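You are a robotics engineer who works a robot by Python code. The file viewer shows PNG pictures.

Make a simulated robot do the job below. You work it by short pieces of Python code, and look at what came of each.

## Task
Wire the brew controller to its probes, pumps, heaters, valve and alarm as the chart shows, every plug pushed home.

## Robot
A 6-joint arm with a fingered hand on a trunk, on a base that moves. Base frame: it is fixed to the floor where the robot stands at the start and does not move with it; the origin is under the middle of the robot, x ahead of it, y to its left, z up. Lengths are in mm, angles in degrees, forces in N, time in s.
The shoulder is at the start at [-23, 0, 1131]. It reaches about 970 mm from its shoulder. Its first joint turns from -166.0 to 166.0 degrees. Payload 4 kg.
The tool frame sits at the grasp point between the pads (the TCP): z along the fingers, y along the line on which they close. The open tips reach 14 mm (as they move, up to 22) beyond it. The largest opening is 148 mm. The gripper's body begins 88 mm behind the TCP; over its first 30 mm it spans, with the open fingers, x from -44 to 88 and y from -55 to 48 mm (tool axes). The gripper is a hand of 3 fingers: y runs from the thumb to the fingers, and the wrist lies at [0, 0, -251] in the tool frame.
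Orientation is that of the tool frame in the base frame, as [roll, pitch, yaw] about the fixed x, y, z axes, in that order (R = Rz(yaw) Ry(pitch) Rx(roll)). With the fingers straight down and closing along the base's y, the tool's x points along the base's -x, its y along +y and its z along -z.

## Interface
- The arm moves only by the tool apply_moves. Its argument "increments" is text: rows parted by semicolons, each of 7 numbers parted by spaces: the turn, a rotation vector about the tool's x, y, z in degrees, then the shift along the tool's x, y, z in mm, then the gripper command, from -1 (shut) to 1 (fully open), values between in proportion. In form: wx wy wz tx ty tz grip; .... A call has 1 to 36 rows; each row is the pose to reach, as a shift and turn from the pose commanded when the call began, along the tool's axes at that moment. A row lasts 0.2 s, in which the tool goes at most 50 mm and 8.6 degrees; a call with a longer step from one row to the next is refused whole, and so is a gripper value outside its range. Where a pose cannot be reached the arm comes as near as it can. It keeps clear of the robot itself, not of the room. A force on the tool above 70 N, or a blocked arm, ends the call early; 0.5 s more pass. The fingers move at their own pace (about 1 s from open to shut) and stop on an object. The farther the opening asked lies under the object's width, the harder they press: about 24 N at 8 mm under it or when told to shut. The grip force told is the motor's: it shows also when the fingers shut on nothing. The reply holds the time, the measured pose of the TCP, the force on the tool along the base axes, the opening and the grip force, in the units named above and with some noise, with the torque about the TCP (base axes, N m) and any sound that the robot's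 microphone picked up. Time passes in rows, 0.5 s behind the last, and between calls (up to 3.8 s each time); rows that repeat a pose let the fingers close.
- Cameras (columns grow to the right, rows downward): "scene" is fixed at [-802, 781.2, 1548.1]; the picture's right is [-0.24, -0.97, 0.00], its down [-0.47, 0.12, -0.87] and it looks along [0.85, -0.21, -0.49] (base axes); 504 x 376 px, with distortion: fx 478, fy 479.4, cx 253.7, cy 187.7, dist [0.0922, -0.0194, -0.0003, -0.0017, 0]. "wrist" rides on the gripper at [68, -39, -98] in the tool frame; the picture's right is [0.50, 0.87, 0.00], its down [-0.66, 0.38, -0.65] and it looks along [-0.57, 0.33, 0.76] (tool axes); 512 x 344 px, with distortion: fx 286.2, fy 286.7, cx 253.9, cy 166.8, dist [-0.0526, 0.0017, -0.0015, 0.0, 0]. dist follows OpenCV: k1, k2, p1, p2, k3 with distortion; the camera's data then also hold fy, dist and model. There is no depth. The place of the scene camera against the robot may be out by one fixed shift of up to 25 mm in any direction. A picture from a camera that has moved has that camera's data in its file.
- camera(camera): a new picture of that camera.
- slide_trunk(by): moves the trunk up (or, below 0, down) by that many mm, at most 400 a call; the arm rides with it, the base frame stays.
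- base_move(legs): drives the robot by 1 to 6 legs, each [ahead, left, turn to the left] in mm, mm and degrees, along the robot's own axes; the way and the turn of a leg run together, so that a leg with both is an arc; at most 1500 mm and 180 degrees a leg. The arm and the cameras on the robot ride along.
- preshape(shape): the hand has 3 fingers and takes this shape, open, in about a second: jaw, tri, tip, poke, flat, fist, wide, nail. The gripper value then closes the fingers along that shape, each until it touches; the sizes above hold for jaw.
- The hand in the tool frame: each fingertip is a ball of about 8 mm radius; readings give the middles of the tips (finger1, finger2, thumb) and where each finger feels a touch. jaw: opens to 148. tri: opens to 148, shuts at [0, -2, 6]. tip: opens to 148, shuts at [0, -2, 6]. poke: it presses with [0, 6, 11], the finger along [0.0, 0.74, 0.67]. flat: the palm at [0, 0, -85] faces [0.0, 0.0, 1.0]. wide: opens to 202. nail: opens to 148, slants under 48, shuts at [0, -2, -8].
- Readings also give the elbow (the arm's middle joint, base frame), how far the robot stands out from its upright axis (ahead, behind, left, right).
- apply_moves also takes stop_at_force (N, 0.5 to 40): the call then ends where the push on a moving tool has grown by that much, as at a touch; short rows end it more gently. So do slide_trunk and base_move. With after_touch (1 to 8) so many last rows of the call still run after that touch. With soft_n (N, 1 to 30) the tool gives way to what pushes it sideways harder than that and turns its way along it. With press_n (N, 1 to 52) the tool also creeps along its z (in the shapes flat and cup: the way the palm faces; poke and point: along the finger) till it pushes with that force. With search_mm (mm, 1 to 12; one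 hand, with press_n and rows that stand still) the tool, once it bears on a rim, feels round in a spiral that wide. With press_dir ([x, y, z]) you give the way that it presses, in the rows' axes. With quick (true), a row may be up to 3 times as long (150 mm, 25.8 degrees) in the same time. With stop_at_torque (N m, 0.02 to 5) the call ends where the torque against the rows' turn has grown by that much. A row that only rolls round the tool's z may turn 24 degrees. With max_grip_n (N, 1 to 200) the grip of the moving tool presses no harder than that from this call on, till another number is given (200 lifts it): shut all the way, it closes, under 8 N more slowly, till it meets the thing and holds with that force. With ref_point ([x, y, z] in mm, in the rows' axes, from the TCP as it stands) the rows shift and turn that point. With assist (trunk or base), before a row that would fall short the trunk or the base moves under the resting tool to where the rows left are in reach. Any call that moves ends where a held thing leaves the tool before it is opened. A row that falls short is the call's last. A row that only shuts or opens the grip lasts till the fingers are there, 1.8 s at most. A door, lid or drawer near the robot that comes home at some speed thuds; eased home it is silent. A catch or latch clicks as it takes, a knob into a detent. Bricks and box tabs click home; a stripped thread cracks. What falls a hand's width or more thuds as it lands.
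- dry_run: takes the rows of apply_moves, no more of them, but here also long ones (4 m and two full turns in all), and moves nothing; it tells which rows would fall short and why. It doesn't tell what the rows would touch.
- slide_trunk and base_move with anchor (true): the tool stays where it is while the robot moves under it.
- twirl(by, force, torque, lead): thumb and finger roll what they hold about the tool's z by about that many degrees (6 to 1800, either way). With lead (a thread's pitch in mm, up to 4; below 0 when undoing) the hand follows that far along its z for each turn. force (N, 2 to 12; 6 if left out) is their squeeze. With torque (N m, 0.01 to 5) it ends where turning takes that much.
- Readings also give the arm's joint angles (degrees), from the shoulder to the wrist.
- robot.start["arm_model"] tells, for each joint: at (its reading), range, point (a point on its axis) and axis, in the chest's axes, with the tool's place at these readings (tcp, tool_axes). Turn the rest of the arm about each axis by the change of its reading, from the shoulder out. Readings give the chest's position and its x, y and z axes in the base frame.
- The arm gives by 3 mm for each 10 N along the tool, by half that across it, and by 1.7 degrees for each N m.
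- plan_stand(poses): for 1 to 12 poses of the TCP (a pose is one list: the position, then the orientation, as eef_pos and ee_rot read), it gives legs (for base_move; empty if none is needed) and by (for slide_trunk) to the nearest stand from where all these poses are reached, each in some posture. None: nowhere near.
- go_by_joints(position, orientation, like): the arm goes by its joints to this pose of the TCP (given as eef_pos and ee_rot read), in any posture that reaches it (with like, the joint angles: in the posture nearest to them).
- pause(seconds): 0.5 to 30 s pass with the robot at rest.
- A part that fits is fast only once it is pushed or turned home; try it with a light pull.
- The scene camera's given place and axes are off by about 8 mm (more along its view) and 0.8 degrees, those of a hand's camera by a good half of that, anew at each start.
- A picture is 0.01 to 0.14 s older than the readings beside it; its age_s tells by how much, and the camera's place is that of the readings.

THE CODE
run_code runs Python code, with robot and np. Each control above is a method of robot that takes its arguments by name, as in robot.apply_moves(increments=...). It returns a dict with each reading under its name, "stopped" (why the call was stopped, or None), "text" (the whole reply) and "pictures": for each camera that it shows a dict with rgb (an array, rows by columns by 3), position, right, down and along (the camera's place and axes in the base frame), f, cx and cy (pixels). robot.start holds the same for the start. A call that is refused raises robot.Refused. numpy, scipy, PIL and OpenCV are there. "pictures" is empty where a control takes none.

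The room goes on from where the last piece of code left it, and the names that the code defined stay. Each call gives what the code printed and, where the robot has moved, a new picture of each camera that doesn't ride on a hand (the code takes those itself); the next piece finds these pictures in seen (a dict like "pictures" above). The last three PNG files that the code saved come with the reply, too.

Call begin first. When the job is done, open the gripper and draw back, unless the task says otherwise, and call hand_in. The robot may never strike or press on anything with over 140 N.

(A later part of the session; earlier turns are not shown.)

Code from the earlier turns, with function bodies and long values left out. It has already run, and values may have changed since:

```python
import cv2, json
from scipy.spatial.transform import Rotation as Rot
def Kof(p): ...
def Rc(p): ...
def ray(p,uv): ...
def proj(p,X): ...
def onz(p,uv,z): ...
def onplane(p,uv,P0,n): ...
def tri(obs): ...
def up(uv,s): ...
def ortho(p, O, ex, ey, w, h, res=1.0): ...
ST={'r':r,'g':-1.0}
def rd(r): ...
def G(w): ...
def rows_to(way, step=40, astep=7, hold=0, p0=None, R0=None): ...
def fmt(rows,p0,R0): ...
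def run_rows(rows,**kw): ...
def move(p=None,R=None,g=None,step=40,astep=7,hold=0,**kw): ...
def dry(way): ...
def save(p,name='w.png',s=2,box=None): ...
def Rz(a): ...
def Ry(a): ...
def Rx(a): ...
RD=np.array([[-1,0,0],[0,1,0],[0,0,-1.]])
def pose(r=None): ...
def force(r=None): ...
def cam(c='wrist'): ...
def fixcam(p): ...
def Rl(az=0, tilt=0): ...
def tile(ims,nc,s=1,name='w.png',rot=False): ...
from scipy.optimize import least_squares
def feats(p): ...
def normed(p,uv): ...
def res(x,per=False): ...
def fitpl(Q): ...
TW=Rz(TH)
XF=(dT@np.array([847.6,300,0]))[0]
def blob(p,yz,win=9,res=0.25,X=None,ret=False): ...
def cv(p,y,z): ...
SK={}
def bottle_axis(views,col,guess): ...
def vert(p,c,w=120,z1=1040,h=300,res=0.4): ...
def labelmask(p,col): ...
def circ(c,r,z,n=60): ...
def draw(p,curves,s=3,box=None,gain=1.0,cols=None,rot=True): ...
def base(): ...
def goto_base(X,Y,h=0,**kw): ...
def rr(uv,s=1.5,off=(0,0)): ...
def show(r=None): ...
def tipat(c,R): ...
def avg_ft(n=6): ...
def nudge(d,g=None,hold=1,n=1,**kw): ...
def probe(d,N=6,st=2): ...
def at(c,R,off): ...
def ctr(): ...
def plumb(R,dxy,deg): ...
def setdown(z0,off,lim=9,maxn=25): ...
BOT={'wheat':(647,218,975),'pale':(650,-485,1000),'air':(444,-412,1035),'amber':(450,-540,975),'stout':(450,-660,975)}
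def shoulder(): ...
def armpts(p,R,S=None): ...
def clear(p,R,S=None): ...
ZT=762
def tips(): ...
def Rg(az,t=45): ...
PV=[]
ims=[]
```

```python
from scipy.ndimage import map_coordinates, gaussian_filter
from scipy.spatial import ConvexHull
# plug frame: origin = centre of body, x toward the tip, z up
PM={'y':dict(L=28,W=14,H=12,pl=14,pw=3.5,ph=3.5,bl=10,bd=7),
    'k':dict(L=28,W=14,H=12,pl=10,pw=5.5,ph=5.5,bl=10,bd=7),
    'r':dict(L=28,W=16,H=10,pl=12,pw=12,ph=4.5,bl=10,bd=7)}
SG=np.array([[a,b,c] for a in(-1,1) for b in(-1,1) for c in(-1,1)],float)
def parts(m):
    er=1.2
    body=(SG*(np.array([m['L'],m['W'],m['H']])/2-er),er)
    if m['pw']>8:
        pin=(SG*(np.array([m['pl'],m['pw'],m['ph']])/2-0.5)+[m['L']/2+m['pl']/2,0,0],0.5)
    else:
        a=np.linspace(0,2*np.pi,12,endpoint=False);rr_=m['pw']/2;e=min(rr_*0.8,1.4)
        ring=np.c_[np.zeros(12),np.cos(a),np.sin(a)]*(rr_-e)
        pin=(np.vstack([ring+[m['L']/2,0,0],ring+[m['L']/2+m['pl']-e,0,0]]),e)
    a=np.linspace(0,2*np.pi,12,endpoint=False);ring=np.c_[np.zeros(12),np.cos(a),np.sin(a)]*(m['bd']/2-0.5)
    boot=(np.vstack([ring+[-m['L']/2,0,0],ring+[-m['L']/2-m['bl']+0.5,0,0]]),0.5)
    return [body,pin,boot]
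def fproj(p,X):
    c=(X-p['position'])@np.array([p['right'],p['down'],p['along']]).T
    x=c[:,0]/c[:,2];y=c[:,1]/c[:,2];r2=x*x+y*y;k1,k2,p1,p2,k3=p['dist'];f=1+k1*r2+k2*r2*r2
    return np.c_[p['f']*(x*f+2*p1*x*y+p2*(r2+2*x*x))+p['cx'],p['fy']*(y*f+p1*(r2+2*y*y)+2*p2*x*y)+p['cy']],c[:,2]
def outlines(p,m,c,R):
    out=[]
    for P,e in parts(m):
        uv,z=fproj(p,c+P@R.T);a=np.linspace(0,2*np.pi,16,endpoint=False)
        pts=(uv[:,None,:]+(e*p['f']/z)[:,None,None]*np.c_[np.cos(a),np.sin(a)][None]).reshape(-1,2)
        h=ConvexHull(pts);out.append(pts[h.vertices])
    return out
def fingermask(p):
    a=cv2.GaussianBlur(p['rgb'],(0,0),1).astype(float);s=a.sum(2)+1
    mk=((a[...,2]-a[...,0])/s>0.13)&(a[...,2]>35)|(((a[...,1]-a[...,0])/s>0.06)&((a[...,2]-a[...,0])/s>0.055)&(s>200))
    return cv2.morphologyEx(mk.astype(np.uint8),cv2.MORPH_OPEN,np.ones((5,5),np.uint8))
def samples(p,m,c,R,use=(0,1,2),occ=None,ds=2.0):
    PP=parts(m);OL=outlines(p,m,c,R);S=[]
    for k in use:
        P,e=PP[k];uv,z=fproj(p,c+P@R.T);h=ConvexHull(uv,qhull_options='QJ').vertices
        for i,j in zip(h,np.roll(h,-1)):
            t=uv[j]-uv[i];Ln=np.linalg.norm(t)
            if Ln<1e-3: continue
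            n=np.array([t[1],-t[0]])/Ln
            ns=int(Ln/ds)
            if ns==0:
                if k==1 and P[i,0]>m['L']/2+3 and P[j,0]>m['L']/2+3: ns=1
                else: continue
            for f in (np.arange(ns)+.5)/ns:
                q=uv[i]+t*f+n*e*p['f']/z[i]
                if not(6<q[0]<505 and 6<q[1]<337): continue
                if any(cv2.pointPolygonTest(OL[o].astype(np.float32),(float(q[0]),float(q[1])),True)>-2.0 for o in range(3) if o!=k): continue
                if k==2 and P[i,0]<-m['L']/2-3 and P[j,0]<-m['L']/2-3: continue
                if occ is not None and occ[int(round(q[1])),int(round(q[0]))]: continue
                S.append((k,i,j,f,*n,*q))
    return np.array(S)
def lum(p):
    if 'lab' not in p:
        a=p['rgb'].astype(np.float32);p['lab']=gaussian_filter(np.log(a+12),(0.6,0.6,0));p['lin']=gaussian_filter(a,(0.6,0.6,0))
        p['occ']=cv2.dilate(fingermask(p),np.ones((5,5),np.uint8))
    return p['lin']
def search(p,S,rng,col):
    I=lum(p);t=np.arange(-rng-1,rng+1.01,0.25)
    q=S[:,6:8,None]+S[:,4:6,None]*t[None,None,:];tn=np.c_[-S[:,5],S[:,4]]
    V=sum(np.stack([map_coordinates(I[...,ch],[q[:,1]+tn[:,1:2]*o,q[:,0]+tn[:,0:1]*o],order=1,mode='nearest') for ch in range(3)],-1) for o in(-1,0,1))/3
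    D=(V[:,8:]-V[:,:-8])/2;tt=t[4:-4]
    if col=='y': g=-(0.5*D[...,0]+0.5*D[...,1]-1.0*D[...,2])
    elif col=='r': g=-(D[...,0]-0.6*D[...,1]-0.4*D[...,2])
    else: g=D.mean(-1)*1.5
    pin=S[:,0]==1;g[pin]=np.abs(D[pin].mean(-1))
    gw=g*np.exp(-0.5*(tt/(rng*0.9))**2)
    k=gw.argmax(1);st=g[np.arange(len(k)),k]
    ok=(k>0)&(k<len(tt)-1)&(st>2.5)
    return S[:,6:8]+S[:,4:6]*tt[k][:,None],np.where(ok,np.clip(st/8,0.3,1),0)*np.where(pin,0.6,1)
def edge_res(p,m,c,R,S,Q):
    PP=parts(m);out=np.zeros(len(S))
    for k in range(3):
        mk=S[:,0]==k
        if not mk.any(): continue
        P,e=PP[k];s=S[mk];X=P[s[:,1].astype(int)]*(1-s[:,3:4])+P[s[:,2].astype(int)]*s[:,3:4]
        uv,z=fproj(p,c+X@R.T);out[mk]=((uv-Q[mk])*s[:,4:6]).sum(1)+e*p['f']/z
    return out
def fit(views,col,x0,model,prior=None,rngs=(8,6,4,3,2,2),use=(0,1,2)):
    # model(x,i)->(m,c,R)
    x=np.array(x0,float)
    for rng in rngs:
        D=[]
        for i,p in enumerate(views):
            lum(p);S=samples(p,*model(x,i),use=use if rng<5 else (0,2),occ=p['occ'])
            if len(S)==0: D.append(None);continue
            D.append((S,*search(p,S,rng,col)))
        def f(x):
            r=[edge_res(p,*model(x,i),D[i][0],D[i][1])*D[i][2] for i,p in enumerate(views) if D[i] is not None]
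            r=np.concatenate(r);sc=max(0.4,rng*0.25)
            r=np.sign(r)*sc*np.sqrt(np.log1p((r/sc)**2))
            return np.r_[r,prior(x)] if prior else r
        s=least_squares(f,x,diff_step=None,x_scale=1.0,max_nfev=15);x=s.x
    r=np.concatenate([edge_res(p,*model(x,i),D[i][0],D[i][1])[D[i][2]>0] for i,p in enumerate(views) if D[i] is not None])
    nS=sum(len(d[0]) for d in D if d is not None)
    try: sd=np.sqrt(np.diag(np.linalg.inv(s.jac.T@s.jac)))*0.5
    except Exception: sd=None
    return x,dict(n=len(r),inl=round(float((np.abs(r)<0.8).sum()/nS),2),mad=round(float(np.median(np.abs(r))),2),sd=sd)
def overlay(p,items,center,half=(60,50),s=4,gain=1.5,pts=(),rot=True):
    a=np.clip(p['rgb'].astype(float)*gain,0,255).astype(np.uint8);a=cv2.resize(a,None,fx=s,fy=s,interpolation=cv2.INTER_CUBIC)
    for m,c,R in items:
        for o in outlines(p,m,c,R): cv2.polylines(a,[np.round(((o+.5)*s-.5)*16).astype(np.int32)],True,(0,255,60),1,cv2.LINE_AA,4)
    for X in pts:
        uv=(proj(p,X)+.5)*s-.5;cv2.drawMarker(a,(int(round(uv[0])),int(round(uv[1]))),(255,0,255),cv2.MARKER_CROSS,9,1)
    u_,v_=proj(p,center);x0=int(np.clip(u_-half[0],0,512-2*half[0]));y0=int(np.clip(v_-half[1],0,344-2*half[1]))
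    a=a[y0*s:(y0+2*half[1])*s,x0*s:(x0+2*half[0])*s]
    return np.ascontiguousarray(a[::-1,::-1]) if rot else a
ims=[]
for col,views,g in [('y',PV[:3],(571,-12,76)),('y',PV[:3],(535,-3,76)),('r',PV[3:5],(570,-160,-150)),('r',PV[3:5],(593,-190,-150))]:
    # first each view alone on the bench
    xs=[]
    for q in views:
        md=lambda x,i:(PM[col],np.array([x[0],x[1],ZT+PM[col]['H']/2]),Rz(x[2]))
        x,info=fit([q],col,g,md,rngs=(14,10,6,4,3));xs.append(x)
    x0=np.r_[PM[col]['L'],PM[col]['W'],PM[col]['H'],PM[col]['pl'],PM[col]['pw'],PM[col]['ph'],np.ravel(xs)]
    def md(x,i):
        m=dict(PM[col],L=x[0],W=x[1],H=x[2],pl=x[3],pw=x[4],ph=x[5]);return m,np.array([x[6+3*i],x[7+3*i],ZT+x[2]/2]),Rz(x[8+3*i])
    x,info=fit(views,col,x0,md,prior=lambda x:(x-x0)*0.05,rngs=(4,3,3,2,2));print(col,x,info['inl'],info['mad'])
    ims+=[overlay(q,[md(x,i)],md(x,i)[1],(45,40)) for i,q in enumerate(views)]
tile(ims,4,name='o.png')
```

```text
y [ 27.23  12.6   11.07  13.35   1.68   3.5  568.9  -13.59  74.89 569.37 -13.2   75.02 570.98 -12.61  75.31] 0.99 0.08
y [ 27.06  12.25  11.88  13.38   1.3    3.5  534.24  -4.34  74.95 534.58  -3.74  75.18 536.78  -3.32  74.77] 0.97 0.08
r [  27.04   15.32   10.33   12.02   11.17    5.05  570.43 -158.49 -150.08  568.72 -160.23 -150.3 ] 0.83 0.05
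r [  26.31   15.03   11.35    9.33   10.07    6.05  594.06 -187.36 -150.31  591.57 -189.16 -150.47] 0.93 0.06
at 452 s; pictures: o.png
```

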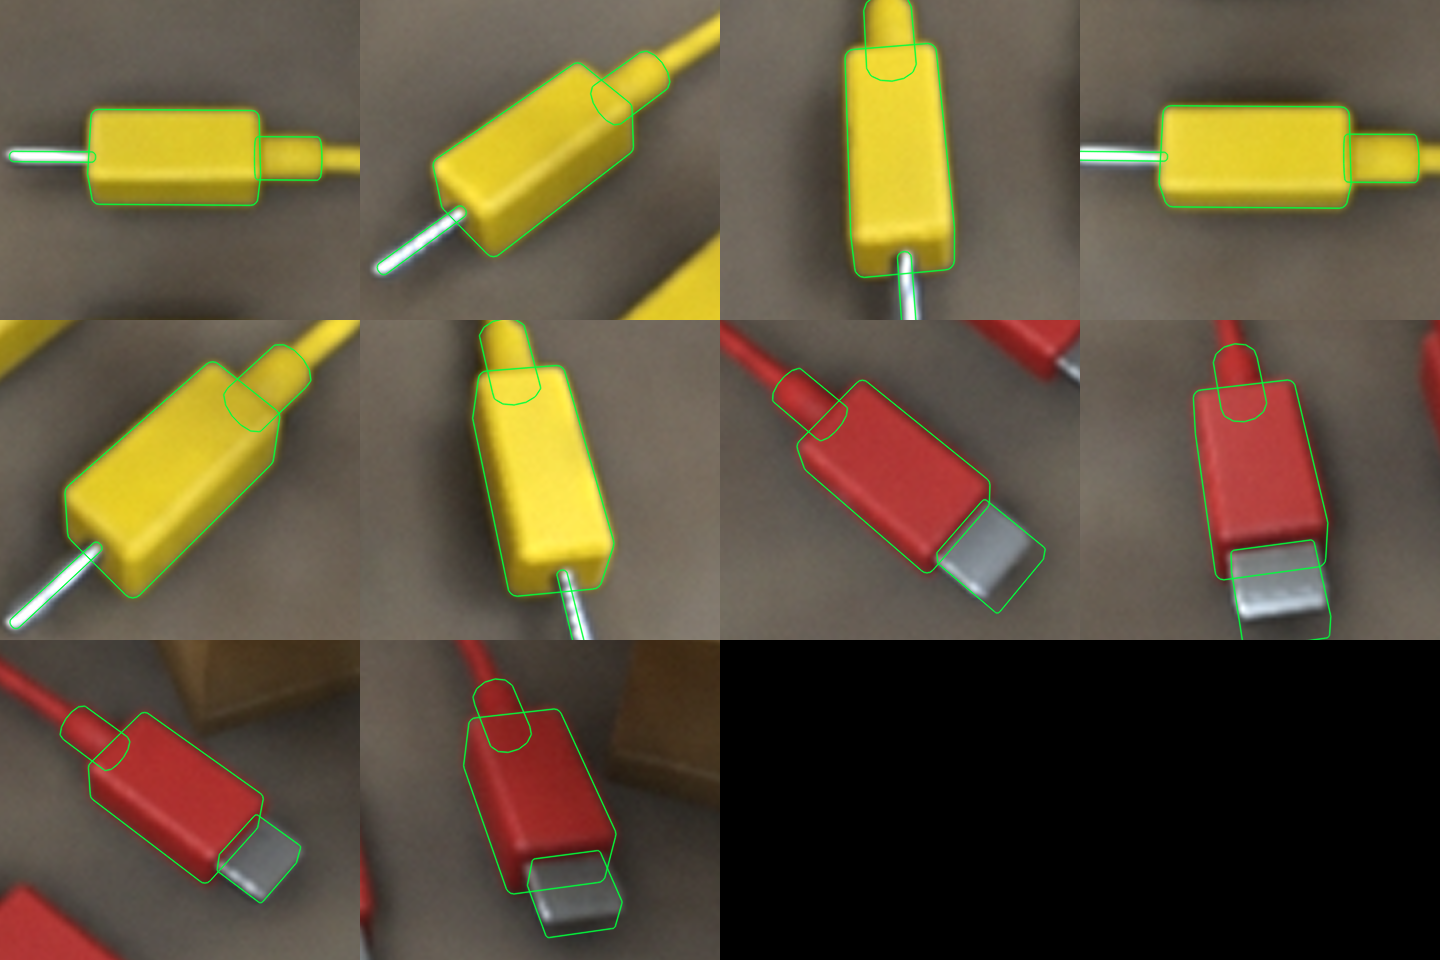

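```python
PM['y'].update(L=27.2,W=12.3,H=11.8,pl=13.6);PM['r'].update(L=26.6,W=15.2,H=10.8,pl=9,pw=11,ph=4,bd=6.2)
def lie(p,col,g,rngs=(14,10,6,4,3,2)):
    md=lambda x,i:(PM[col],np.array([x[0],x[1],ZT+PM[col]['H']/2]),Rz(x[2]))
    x,info=fit([p],col,g,md,rngs=rngs,use=(0,2));return x,info,md(x,0)
EF=np.array([0.866,0.5,0])  # finger1's direction in the tool frame
def grasp_pose(x,col,t=45,back=6,r=17,h=8):
    R=Rg(x[2],t);d=Rz(x[2])[:,0]
    P=np.array([x[0],x[1],ZT+h])-d*(PM[col]['L']/2-back)
    return P-R@(-0.5*r*EF+np.array([0,0,6])),R
x=np.array([569.5,-13.3,75])
pg,Rgr=grasp_pose(x,'y');print(pg,clear(pg,Rgr))
print(dry([((560,-60,900),Rg(40,10)),(pg+[0,0,60],Rgr),(pg,Rgr)]))
r=move((560,-60,900),Rl(20,10),g=G(26))
r=move((560,-60,900),Rg(75,10));r=move(pg+[0,0,60],Rgr)
r=move(pg+[0,0,22],Rgr,hold=3);show();print(r['joint angles'])
q=cam();x,info,it=lie(q,'y',x);print(x,info)
save(overlay(q,[it],it[1],(128,100),4),s=1)
```

```text
[567.99 -18.93 780.25] {'wheat': 194, 'pale': 210, 'air': 124, 'amber': 248, 'stout': 365, 'panel': 244, 'table': 6, 'reach': 491}
every row is in reach
fingertips at the last pose, as now bent (base frame): [[439.0, 389.0, 834.0], [538.0, 336.0, 747.0], [407.0, 282.0, 746.0]]
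p [566.68 -18.25 802.8 ] F [ 0.22 -0.34 -0.13] T [ 0.02 -0.02 -0.01] {'grip_width': 26.2, 'grip_force': 0.1, 'fingertips': [[17.7, 9.9, 5.8], [-18.7, 9.9, 5.8], [0.0, -20.8, 6.3]], 'stops so far': 1}
[19.2, 50.4, 0.0, 108.6, 73.7, 49.8, -101.4]
[568.88 -13.54  75.1 ] {'n': 38, 'inl': 1.0, 'mad': 0.03, 'sd': array([0.07, 0.11, 0.29])}
at 458 s; pictures: scene, w.png
```

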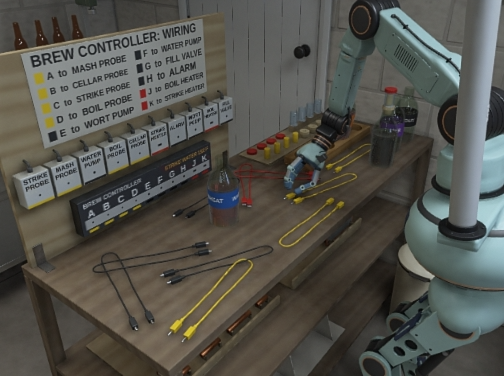

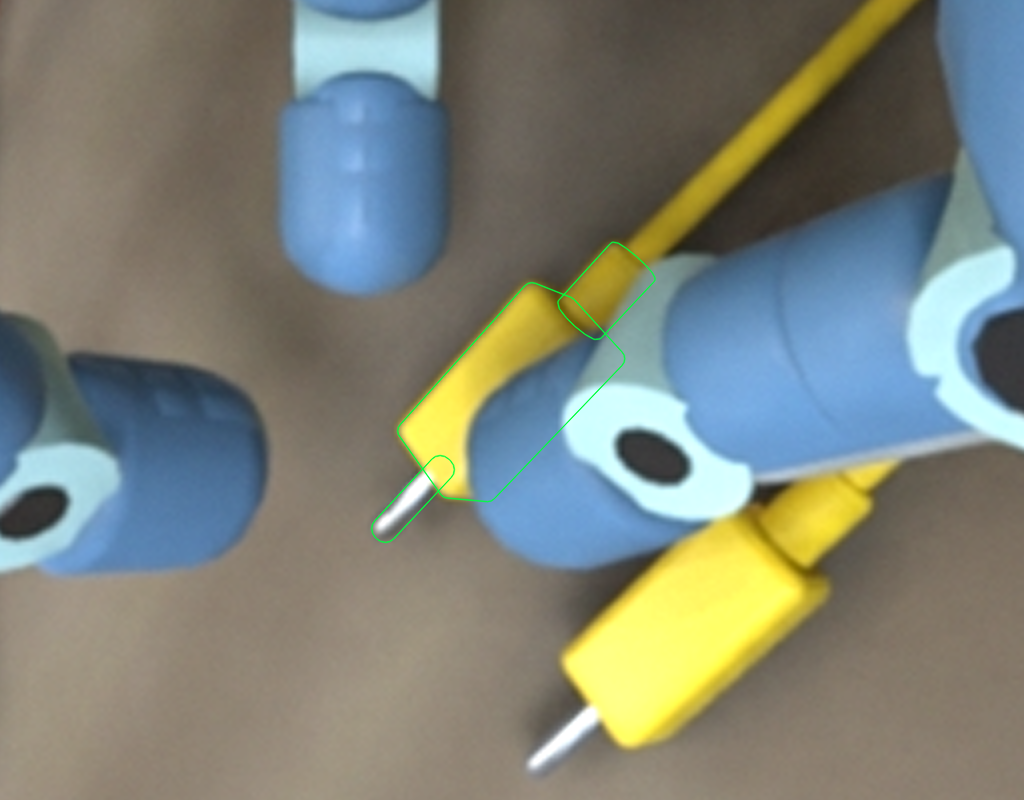

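```python
def touch(d,dist,f=2.0,step=1.0,g=None):
    d=np.array(d,float);d/=np.linalg.norm(d);R=pose()[1];t=R.T@d;g=ST['g'] if g is None else g;ST['g']=g
    n=min(36,int(np.ceil(dist/step)))
    r=rd(robot.apply_moves(increments='; '.join('0 0 0 %.3f %.3f %.3f %.3f'%(*(t*dist*(i+1)/n),g) for i in range(n)),stop_at_force=f))
    return bool(r['stopped'])
def sh():
    r=ST['r'];print('p',pose()[0],'F',force(),'w',r['grip_width'],r['grip_force'],r['fingertips'],r.get('touch'),{k:v for k,v in r.items() if any(w in k for w in('sound','heard','slip','left the','reach','search','went','felt'))})
pg,Rgr=grasp_pose(x,'y')
r=move(pg+[0,0,8],Rgr,step=5,hold=2,stop_at_force=3);sh()
print(touch([0,0,-1],12));sh();q0=cam()
nudge([0,0,0.5],g=G(19),hold=3);sh()
print(touch([0,0,-1],5));sh();q1=cam()
nudge([0,0,0],g=-1,hold=5);sh();q2=cam()
tile([overlay(q,[it],it[1],(64,56),4) for q in(q0,q1,q2)],3)
```

```text
p [569.05 -21.08 787.  ] F [-0.17  0.21 -0.12] w 26.2 0.1 [[17.7, 9.9, 5.8], [-18.7, 9.9, 5.8], [0.0, -20.8, 6.3]] None {}
True
p [567.9  -20.44 780.4 ] F [0.79 0.53 0.8 ] w 26.5 0.0 [[17.7, 9.9, 5.8], [-18.7, 9.9, 5.8], [0.0, -20.3, 5.8]] [None, None, [-4.3, -23.5, 12.9]] {}
p [567.95 -21.36 781.7 ] F [0.04 0.06 0.44] w 18.5 1.0 [[13.2, 6.8, 5.1], [-13.4, 9.1, 6.0], [0.3, -16.6, 4.9]] [None, [-9.7, 3.0, 5.6], [-2.8, -10.4, 4.6]] {}
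True
p [567.33 -21.02 778.9 ] F [-0.1 -0.3  1.2] w 18.9 0.8 [[13.6, 8.0, 5.5], [-13.9, 8.9, 5.9], [-0.4, -17.0, 4.5]] [None, None, [-4.7, -17.5, 13.7]] {}
p [568.6  -20.35 781.6 ] F [0.29 0.6  2.2 ] w 11.3 23.4 [[-2.1, -1.2, -0.1], [-4.3, 9.9, 3.0], [0.1, -7.9, 2.0]] None {}
at 466 s; pictures: scene, w.png
```

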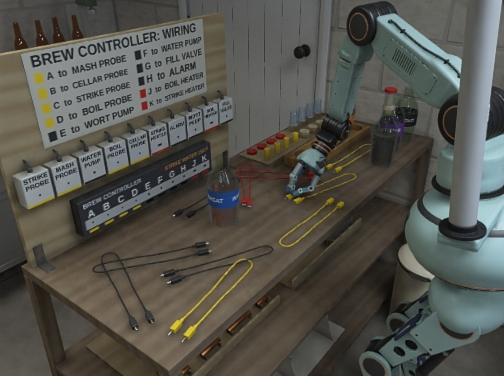

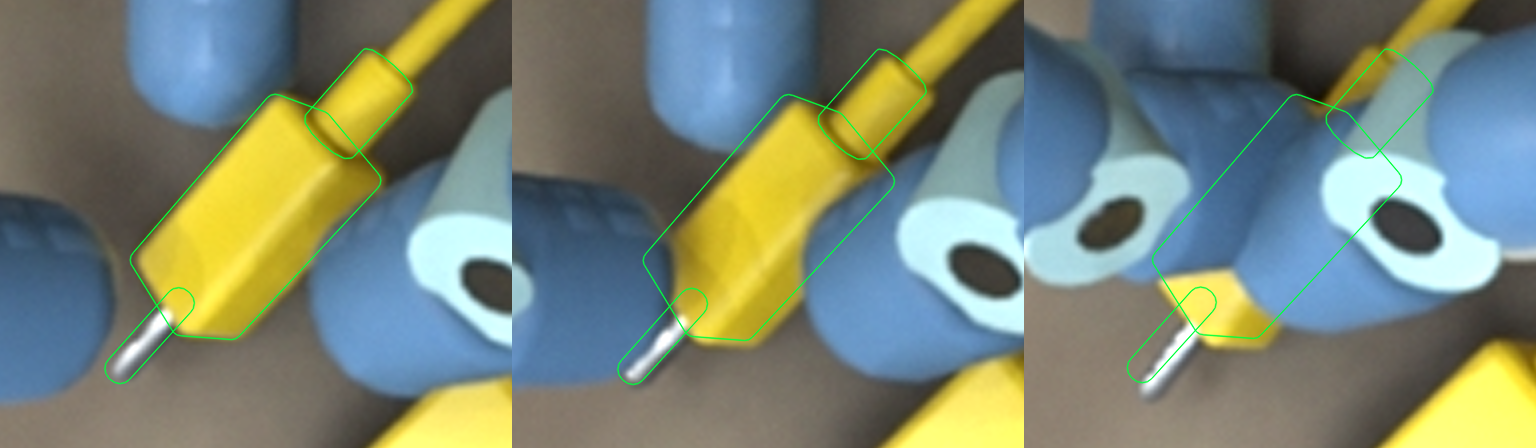

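```python
nudge([0,0,6],g=G(26),hold=5);sh()
q=cam();x,info,it=lie(q,'y',x);print(x,info)
pg,Rgr=grasp_pose(x,'y')
r=move(pg+[0,0,4],Rgr,step=5,hold=2,stop_at_force=3);sh()
nudge([0,0,0],g=G(21),hold=2);sh()
print(touch([0,0,-1],12));sh();q0=cam()
nudge([0,0,0],g=G(14),hold=3);sh();q1=cam()
nudge([0,0,0],g=G(9),hold=5);sh();q2=cam()
tile([overlay(q,[it],it[1],(64,56),4) for q in(q0,q1,q2)],3)
```

```text
p [568.13 -21.13 784.9 ] F [ 0.21 -0.39  0.05] w 26.0 0.0 [[17.3, 10.0, 5.8], [-17.6, 10.0, 5.6], [0.2, -20.4, 5.7]] None {}
[568.82 -12.67  79.64] {'n': 64, 'inl': 1.0, 'mad': 0.05, 'sd': array([0.05, 0.07, 0.19])}
p [567.94 -16.44 784.8 ] F [ 0.4  -0.13  0.05] w 26.0 0.1 [[17.3, 10.0, 5.8], [-17.6, 10.0, 5.6], [0.2, -20.4, 5.7]] None {}
p [568.02 -16.5  784.7 ] F [0.   0.25 0.14] w 20.8 0.0 [[15.0, 8.9, 5.6], [-14.9, 9.2, 6.4], [-0.4, -18.5, 5.5]] None {}
True
p [566.91 -17.29 780.3 ] F [0.3 0.4 0.6] w 21.6 0.0 [[15.5, 8.8, 5.8], [-16.2, 8.9, 5.7], [-0.4, -18.5, 5.5]] [None, None, [-5.6, -20.1, 15.7]] {}
p [566.84 -17.23 780.2 ] F [0.21 0.17 0.41] w 17.2 7.8 [[4.0, 2.0, -1.1], [-10.1, 6.8, 4.4], [0.8, -13.5, 5.2]] [None, [-8.1, 2.3, 4.0], [-2.2, -9.2, 4.0]] {}
p [566.77 -17.31 780.3 ] F [ 0.17 -0.21  0.24] w 14.7 11.7 [[0.1, 0.2, -1.7], [-9.9, 7.9, 5.3], [0.8, -13.5, 5.2]] [[-4.8, 1.3, 5.3], [-7.5, 2.5, 5.0], [-2.1, -9.2, 4.5]] {}
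at 475 s; pictures: scene, w.png
```

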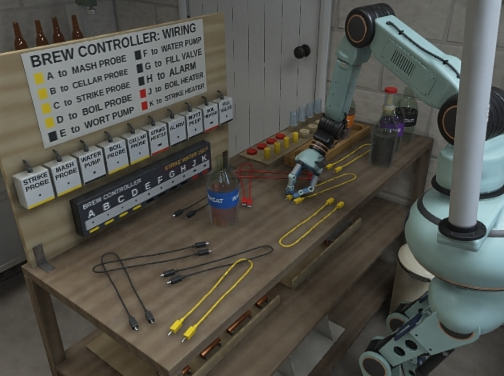

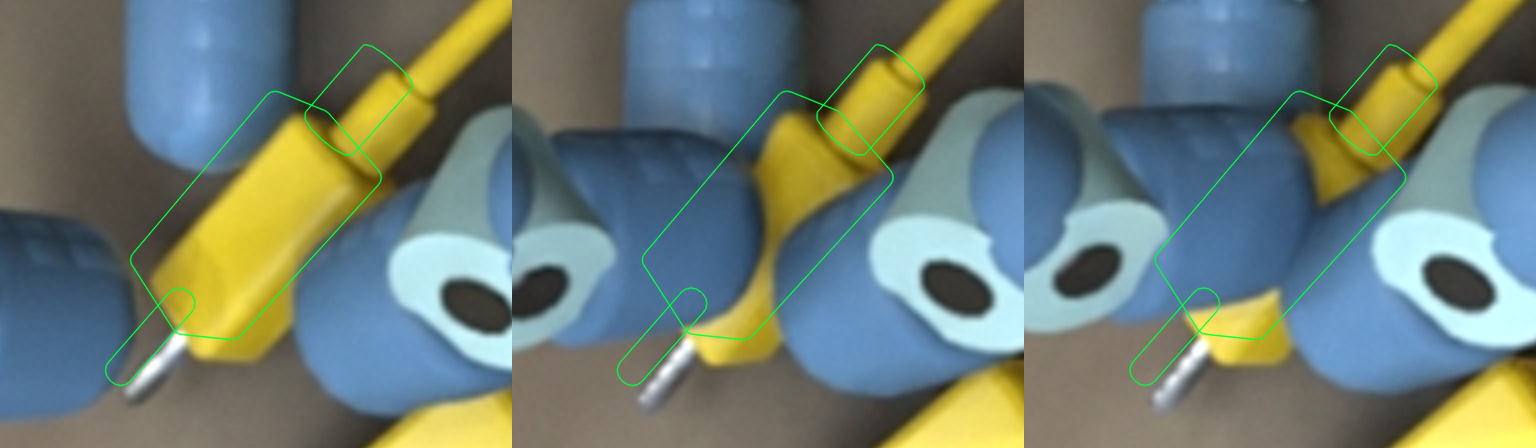

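```python
nudge([0,0,6],n=3,hold=2);sh();q0=cam()
nudge([0,0,14],n=3,hold=2);sh();q1=cam()
tile([overlay(q,[],q['tcp'],(80,70),4) for q in(q0,q1)],2)
s=cam('scene');save(s,'s.png',8,(270,140,350,210))
```

```text
p [566.4  -16.64 786.8 ] F [ 0.24 -0.3  -0.03] w 14.7 17.0 [[-0.6, -0.6, -1.9], [-11.3, 6.5, 4.5], [0.8, -13.5, 5.2]] [[-3.7, -0.9, 4.7], [-8.4, 2.1, 4.8], [-1.5, -8.9, 4.8]] {}
p [567.53 -17.64 800.2 ] F [ 0.12 -0.41 -0.14] w 15.0 17.7 [[0.8, -0.5, -2.0], [-11.3, 6.5, 4.5], [0.8, -13.5, 5.2]] [[-3.9, -1.5, 4.8], [-8.3, 2.5, 3.8], [-1.9, -9.2, 4.7]] {}
at 477 s; pictures: scene, w.png, s.png
```

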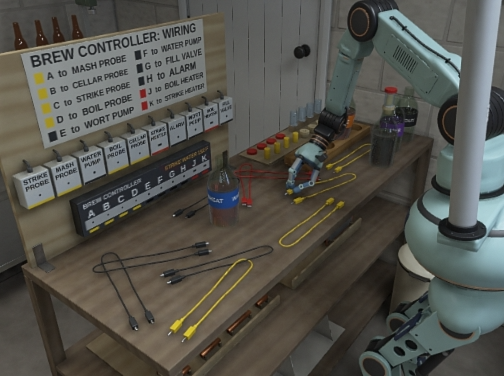

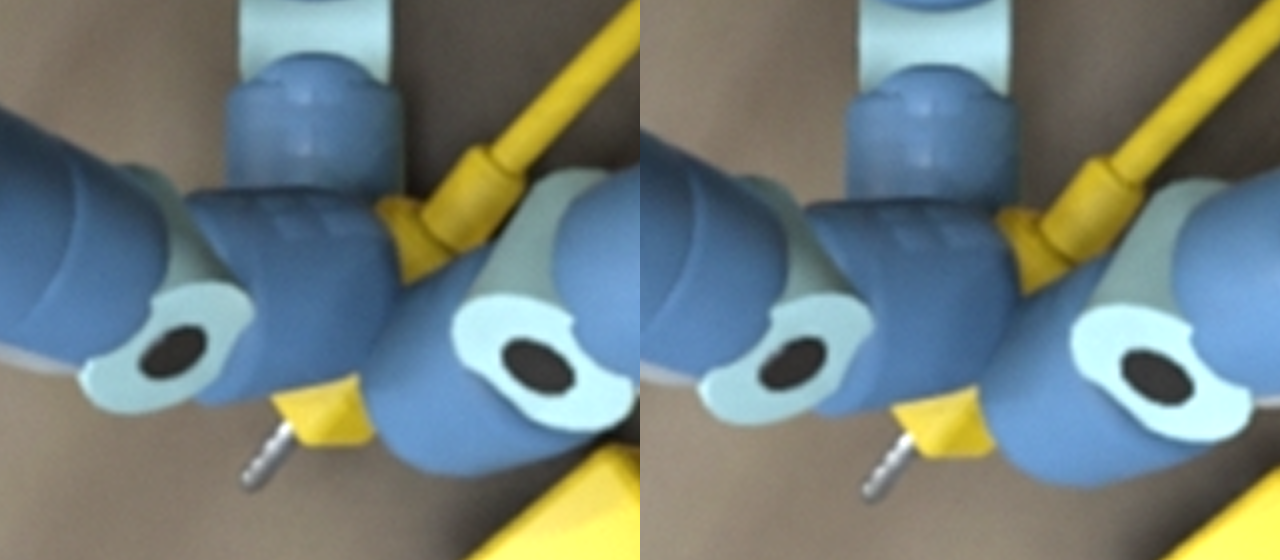

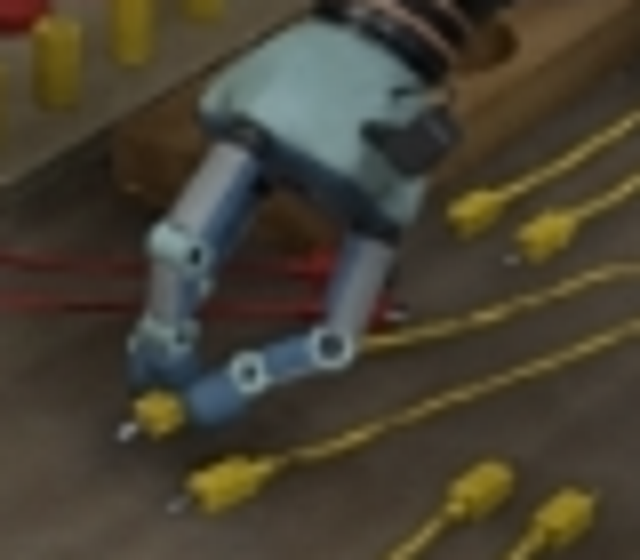

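```python
RG0=Rg(0,45)
def nominal_inhand(col,t=45,back=6):
    R=Rg(0,t);p,_=grasp_pose([0,0,0],col,t,back);return R.T@(np.array([0,0,ZT+PM[col]['H']/2])-p),R.T
def camavg(n=3):
    qs=[cam() for i in range(n)];q=qs[-1];q['rgb']=np.clip(np.mean([a['rgb'].astype(float) for a in qs],0)+.5,0,255).astype(np.uint8);return q
def inhand(q,col,h0,sig=(4,4,2.5,8,10,10),rngs=(8,6,4,3,2,2),use=(0,1,2),hp=None):
    # h=(c,R) in the tool frame
    c0,R0=h0
    def hh(x): return c0+R0@x[:3],R0@Rot.from_rotvec(np.radians(x[3:])).as_matrix()
    def md(x,i):
        c,R=hh(x);return PM[col],q['tcp']+q['R']@c,q['R']@R
    x,info=fit([q],col,np.zeros(6),md,prior=lambda x:0.5*x/np.array(sig),rngs=rngs,use=use)
    info['x']=x
    return hh(x),info,md(x,0)
PM['y']['pw']=3.0
q=camavg()
h0=nominal_inhand('y');h0=(h0[0]+h0[1]@np.array([0,1,-3]),h0[1])
H,info,it=inhand(q,'y',h0);print(info)
print('centre rel. TCP (world)',it[1]-q['tcp'],'euler',Rot.from_matrix(it[2]).as_euler('ZYX',degrees=True))
a=overlay(q,[it],it[1],(56,56),6);b=(q['occ']*255).astype(np.uint8)
q2=dict(q,rgb=np.dstack([b]*3));tile([a,overlay(q2,[it],it[1],(56,56),6)],2)
```

```text
{'n': 38, 'inl': 0.82, 'mad': 0.08, 'sd': array([0.32, 0.44, 0.76, 2.59, 1.2 , 0.87]), 'x': array([-0.47,  0.18,  3.1 , -0.35,  6.78,  0.37])}
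centre rel. TCP (world) [ -0.17   5.47 -12.26] euler [79.71  6.86 -0.33]
at 477 s; pictures: w.png
```

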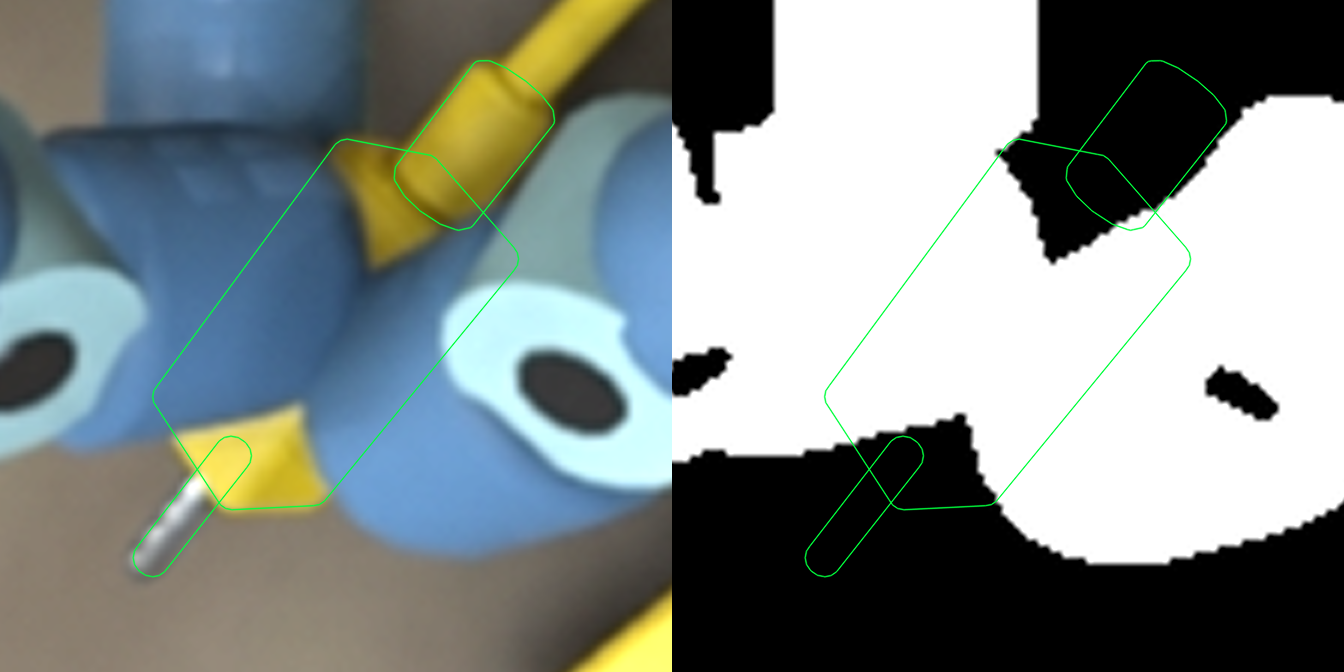

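```python
def check(way,S=None,p0=None,R0=None):
    rows=rows_to([(np.array(p,float),R,0) for p,R in way],25,6,p0=p0,R0=R0);w={}
    for p,R,_ in rows:
        for k,v in clear(p,R,S).items(): w[k]=max(w.get(k,0),v) if k=='reach' else min(w.get(k,9999),v)
    return w
def go(way,g=None,step=25,astep=6,hold=0,minc=12,force_=False,**kw):
    way=[(np.array(p,float),R) for p,R in way];w=check(way)
    bad={k:v for k,v in w.items() if k in BOT and v<minc}
    t=dry(way).split('\n')[0]
    if (bad or not t.startswith('every row')) and not force_: raise RuntimeError(str((w,t)))
    g=ST['g'] if g is None else g
    r=run_rows(rows_to([(p,R,g) for p,R in way],step,astep,hold),**kw)
    if any('out of reach' in k for k in r): print('SHORT',[v for k,v in r.items() if 'out of reach' in k])
    return r
def hand_for(H,tip,Rp=np.eye(3),col='y'):
    # TCP pose that puts the plug's tip at 'tip' with plug orientation Rp
    R=Rp@H[1].T;m=PM[col];t=H[0]+H[1]@np.array([m['L']/2+m['pl'],0,0])
    return np.array(tip,float)-R@t,R
go([((540,0,840),Rg(80)),((470,40,860),Rg(80))],step=15)
goto_base(113,330);sh()
p_,R_=hand_for(H,(XF-50,*SK['A']))
print(check([((560,500,860),Rg(20)),(p_,R_)]))
go([((560,500,860),Rg(20)),(p_,R_)],step=18,hold=2);sh()
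q=camavg();H,info,it=inhand(q,'y',H);print(info)
save(overlay(q,[it],it[1],(160,130),3,pts=[(XF,*SK['A'])]),s=1)
```

```text
base [111.03 325.09  -0.05]
p [468.59 400.87 859.7 ] F [ 0.04  0.22 -1.1 ] w 15.0 17.8 [[0.1, -1.1, -1.5], [-11.3, 6.5, 4.5], [0.8, -13.5, 5.2]] [[-3.7, 0.2, 4.9], [-8.1, 2.2, 4.3], [-2.3, -8.3, 4.4]] {}
{'wheat': 132, 'pale': 649, 'air': 541, 'amber': 675, 'stout': 794, 'panel': 75, 'table': 59, 'reach': 532}
Traceback (most recent call last):
  File "code63", line 24, in <module>
    go([((560,500,860),Rg(20)),(p_,R_)],step=18,hold=2);sh()
    ~~^^^^^^^^^^^^^^^^^^^^^^^^^^^^^^^^^^^^^^^^^^^^^^^^^
  File "code63", line 11, in go
    if (bad or not t.startswith('every row')) and not force_: raise RuntimeError(str((w,t)))
                                                              ^^^^^^^^^^^^^^^^^^^^^^^^^^^^^^
RuntimeError: ({'wheat': 132, 'pale': 649, 'air': 541, 'amber': 675, 'stout': 794, 'panel': 75, 'table': 59, 'reach': 532}, 'would fall short: row 1, 2 (row 1: joint 4 at its end (1 is at the shoulder); short by 22.0 mm and 10.0 degrees; another posture of the arm reaches the last pose; with assist the robot looks for a place from which the rows are in reach)')
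at 484 s; pictures: scene
```

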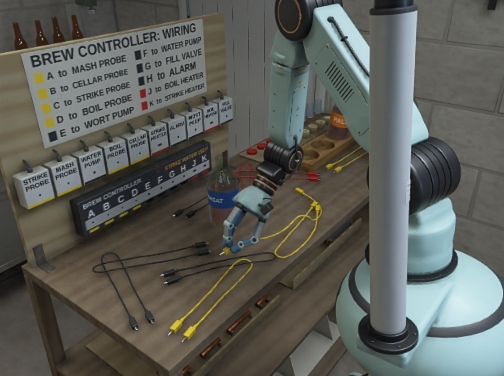

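```python
AM=robot.start['arm_model'];JI=[0,1,3,4,5,6]
AX=np.array(AM['axis'])[JI];AX/=np.linalg.norm(AX,axis=1)[:,None];PT=np.array(AM['point'])[JI];Q0=np.array(AM['at'])[JI];RNG=np.array(AM['range'])[JI]
T0p=np.array(AM['tcp']);T0R=np.array(AM['tool_axes']).T;u_,s_,vt_=np.linalg.svd(T0R);T0R=u_@vt_
def chest(r=None):
    r=r or ST['r'];A=TW.T@np.array(r['chest axes']).T;u_,s_,vt_=np.linalg.svd(A);return TW.T@np.array(r['chest position']),u_@vt_
def rod(a,t):
    K=np.array([[0,-a[2],a[1]],[a[2],0,-a[0]],[-a[1],a[0],0]]);return np.eye(3)+np.sin(t)*K+(1-np.cos(t))*K@K
def fk(q,ch):
    R=ch[1].copy();p=ch[0].copy();axs=[];pts=[]
    for i in range(6):
        axs.append(R@AX[i]);pts.append(R@PT[i]+p)
        Ri=rod(AX[i],np.radians(q[i]-Q0[i]));p=p+R@(PT[i]-Ri@PT[i]);R=R@Ri
    return R@T0p+p,R@T0R,np.array(axs),np.array(pts)
def ik(p,R,q,ch,it=30):
    q=np.array(q,float)
    for k in range(it):
        pc,Rc_,a,pt=fk(q,ch);e=np.r_[p-pc,300*Rot.from_matrix(R@Rc_.T).as_rotvec()]
        if np.linalg.norm(e)<0.3: break
        Jm=np.vstack([np.cross(a,pc-pt).T,300*a.T]);dq=np.degrees(np.linalg.solve(Jm.T@Jm+9*np.eye(6),Jm.T@e))
        q+=dq*min(1,25/np.abs(dq).max())
    return q,np.linalg.norm(e)
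def qnow(): return np.array(ST['r']['joint angles'])[JI]
print(qnow(),fk(qnow(),chest())[0],pose()[0])
goto_base(0,325,anchor=True);sh()
CH={}
for i in range(2):
    r=rd(robot.slide_trunk(by=-125,anchor=True));print(r['stopped'],r['trunk travel left (down, up)'],r['stands out'],chest()[0],chest()[1][:,2],base(),qnow());sh()
print(fk(qnow(),chest())[0])
```

```text
[  16.    37.1  129.6   78.    48.2 -111.4] [468.19 400.84 859.36] [468.59 400.87 859.7 ]
base [  1.21 325.63  -0.25]
p [467.83 402.34 860.4 ] F [-0.44  0.09  0.6 ] w 14.9 17.5 [[-1.5, -1.0, -3.5], [-11.6, 6.1, 4.8], [0.8, -13.5, 5.2]] [None, [-7.7, 2.0, 4.3], [-2.1, -9.8, 4.8]] {}
None [-157.0, 160.0] [513.0, 315.0, 378.0, 260.0] [ -68.99  328.5  1013.3 ] [ 0.19 -0.    0.98] [  0.99 325.67  -0.25] [ 12.5  24.4 107.6  59.5  58.9 -75.1]
p [466.91 399.51 862.3 ] F [-0.54  1.43 -0.3 ] w 14.9 17.5 [[-1.5, -1.0, -3.5], [-11.6, 6.1, 4.8], [0.8, -13.5, 5.2]] [None, [-7.7, 1.9, 5.0], [-1.6, -9.7, 5.3]] {}
None [-32.0, 285.0] [514.0, 312.0, 378.0, 260.0] [-47.23 328.42 883.3 ] [ 0.24 -0.    0.97] [  0.99 325.67  -0.25] [ 14.3   6.8 106.3  53.   69.5 -61.3]
p [467.13 399.46 861.8 ] F [-0.3  0.1 -0.5] w 14.2 15.0 [[-1.5, -1.0, -3.5], [-11.6, 6.1, 4.8], [0.8, -13.5, 5.2]] [None, [-7.5, 1.7, 5.2], [-2.4, -9.8, 4.7]] {}
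[465.62 400.32 861.24]
at 492 s; pictures: scene
```

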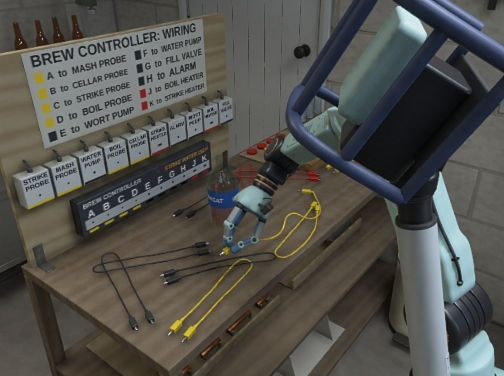

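```python
q=camavg();H1,info,it=inhand(q,'y',H);print(info)
print('centre rel. TCP (world)',it[1]-q['tcp'],'euler',Rot.from_matrix(it[2]).as_euler('ZYX',degrees=True))
a=overlay(q,[it],it[1],(56,56),6);save(a,s=1);save(draw(q,[],2,gain=1.3),'o.png',1)
```

```text
{'n': 46, 'inl': 0.98, 'mad': 0.03, 'sd': array([0.4 , 0.42, 0.69, 3.02, 1.54, 0.84]), 'x': array([ 0.2 ,  0.49, -1.05, -2.47, -3.77,  1.14])}
centre rel. TCP (world) [ -0.75   5.71 -13.29] euler [81.67  2.81 -2.44]
at 492 s; pictures: w.png, o.png
```

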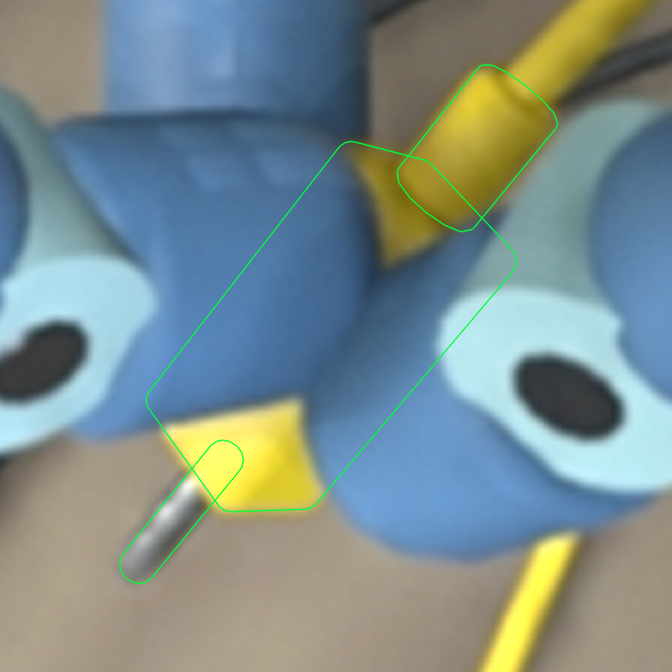

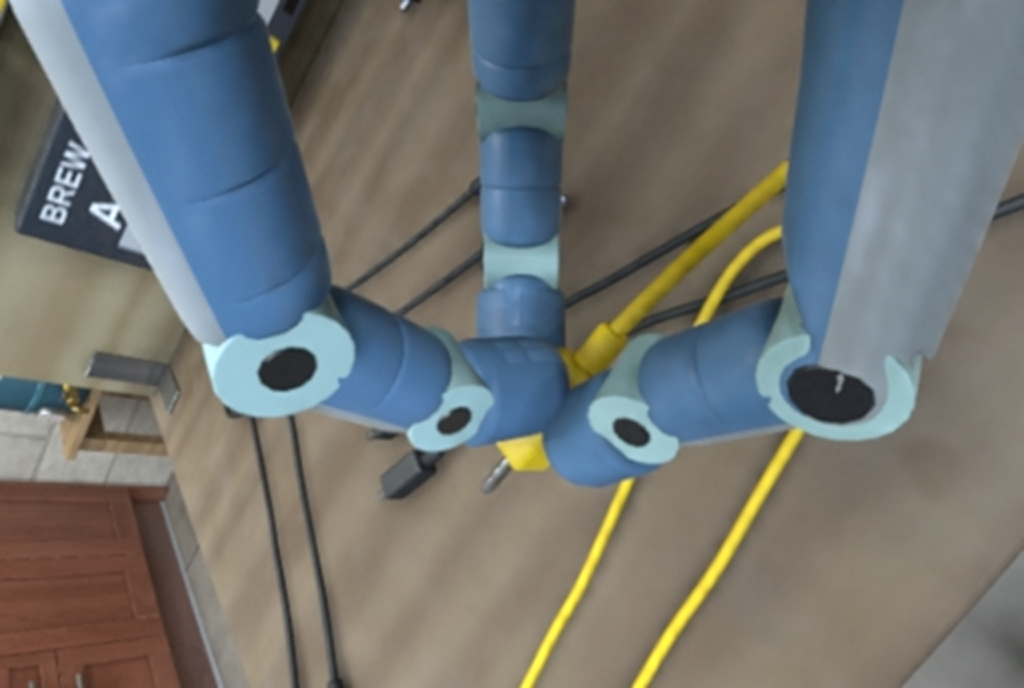

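```python
H=H1
def armpts_q(q,ch):
    p,R,a,pt=fk(q,ch);W=pt[4];E=pt[2];F_=pt[3];S=pt[1]
    pts=[(W+(F_-W)*t,58 if t>0 else 66) for t in np.linspace(0,1,6)]+[((E+F_)/2,65),(E,80)]+[(E+(S-E)*t,70) for t in(.25,.5)]
    pts+=[(p-k*R[:,2],rad) for k,rad in((200,46),(160,42),(115,48),(50,44))]
    pts.append((p+R@np.array([72,-41,-103]),22))
    return np.array([c for c,_ in pts]),np.array([rad for _,rad in pts])
def clear_q(q,ch):
    C,rad=armpts_q(q,ch);out={}
    for k,(x,y,zt) in BOT.items():
        dh=np.hypot(C[:,0]-x,C[:,1]-y)
        out[k]=int(min((np.hypot(np.maximum(dh-43,0),np.maximum(C[:,2]-(zt-50),0))-rad).min(),(np.hypot(np.maximum(dh-20,0),np.maximum(C[:,2]-zt,0))-rad).min()))
    m=C[:,1]>-150;out['panel']=int((XF-C[m,0]-rad[m]).min()) if m.any() else 999
    m=C[:,0]>300;out['table']=int((C[m,2]-ZT-rad[m]).min()) if m.any() else 999
    return out
def check(way,ch=None,q=None,p0=None,R0=None):
    ch=ch or chest();q=qnow() if q is None else q
    rows=rows_to([(np.array(p,float),R,0) for p,R in way],25,6,p0=p0,R0=R0);w={};Q=[];err=0
    for p,R,_ in rows:
        q,e=ik(p,R,q,ch);Q.append(q);err=max(err,e)
        for k,v in clear_q(q,ch).items(): w[k]=min(w.get(k,9999),v)
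    Q=np.array(Q);w['lim']=int(min((Q-RNG[:,0]).min(),(RNG[:,1]-Q).min()));w['j6']=int(np.abs(Q[:,4]).min());w['err']=round(err,1);w['q']=Q[-1].round()
    return w
def go(way,g=None,step=25,astep=6,hold=0,minc=12,force_=False,quiet=True,**kw):
    way=[(np.array(p,float),R) for p,R in way];w=check(way)
    bad={k:v for k,v in w.items() if (k in BOT and v<minc) or (k=='panel' and v<-5) or (k=='j6' and v<7) or (k=='lim' and v<1)}
    rows=rows_to([(p,R,0) for p,R in way],400,60)
    t=dry([(p,R) for p,R,_ in rows]).split('\n')[0]
    if not quiet: print(w)
    if (bad or not t.startswith('every row')) and not force_: raise RuntimeError(str((w,t)))
    g=ST['g'] if g is None else g
    r=run_rows(rows_to([(p,R,g) for p,R in way],step,astep,hold),**kw)
    if any('out of reach' in k for k in r): print('SHORT',[v for k,v in r.items() if 'out of reach' in k])
    return r
p_,R_=hand_for(H,(XF-40,*SK['A']))
go([((600,500,860),Rg(20)),(p_,R_)],step=18,hold=2,quiet=False);sh()
q=camavg();H,info,it=inhand(q,'y',H);print(info)
save(overlay(q,[it],it[1],(160,130),3,pts=[(XF,*SK['A'])]),s=1)
```

```text
{'wheat': 129, 'pale': 650, 'air': 542, 'amber': 676, 'stout': 795, 'panel': 66, 'table': 67, 'lim': 35, 'j6': 8, 'err': np.float64(0.1), 'q': array([-18.,  34.,  65., -38.,  25., 107.])}
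p [776.87 513.27 838.6 ] F [ 0.48 -0.04 -0.13] w 14.3 15.1 [[-2.5, -0.7, -2.9], [-10.4, 7.3, 4.6], [0.8, -13.5, 5.2]] [None, [-8.1, 2.1, 4.6], [-1.4, -9.2, 5.4]] {}
{'n': 47, 'inl': 0.73, 'mad': 0.23, 'sd': array([0.33, 0.37, 0.69, 3.09, 1.53, 0.91]), 'x': array([-0.91,  1.3 ,  0.05,  3.44, -2.21,  1.41])}
at 497 s; pictures: scene, w.png
```

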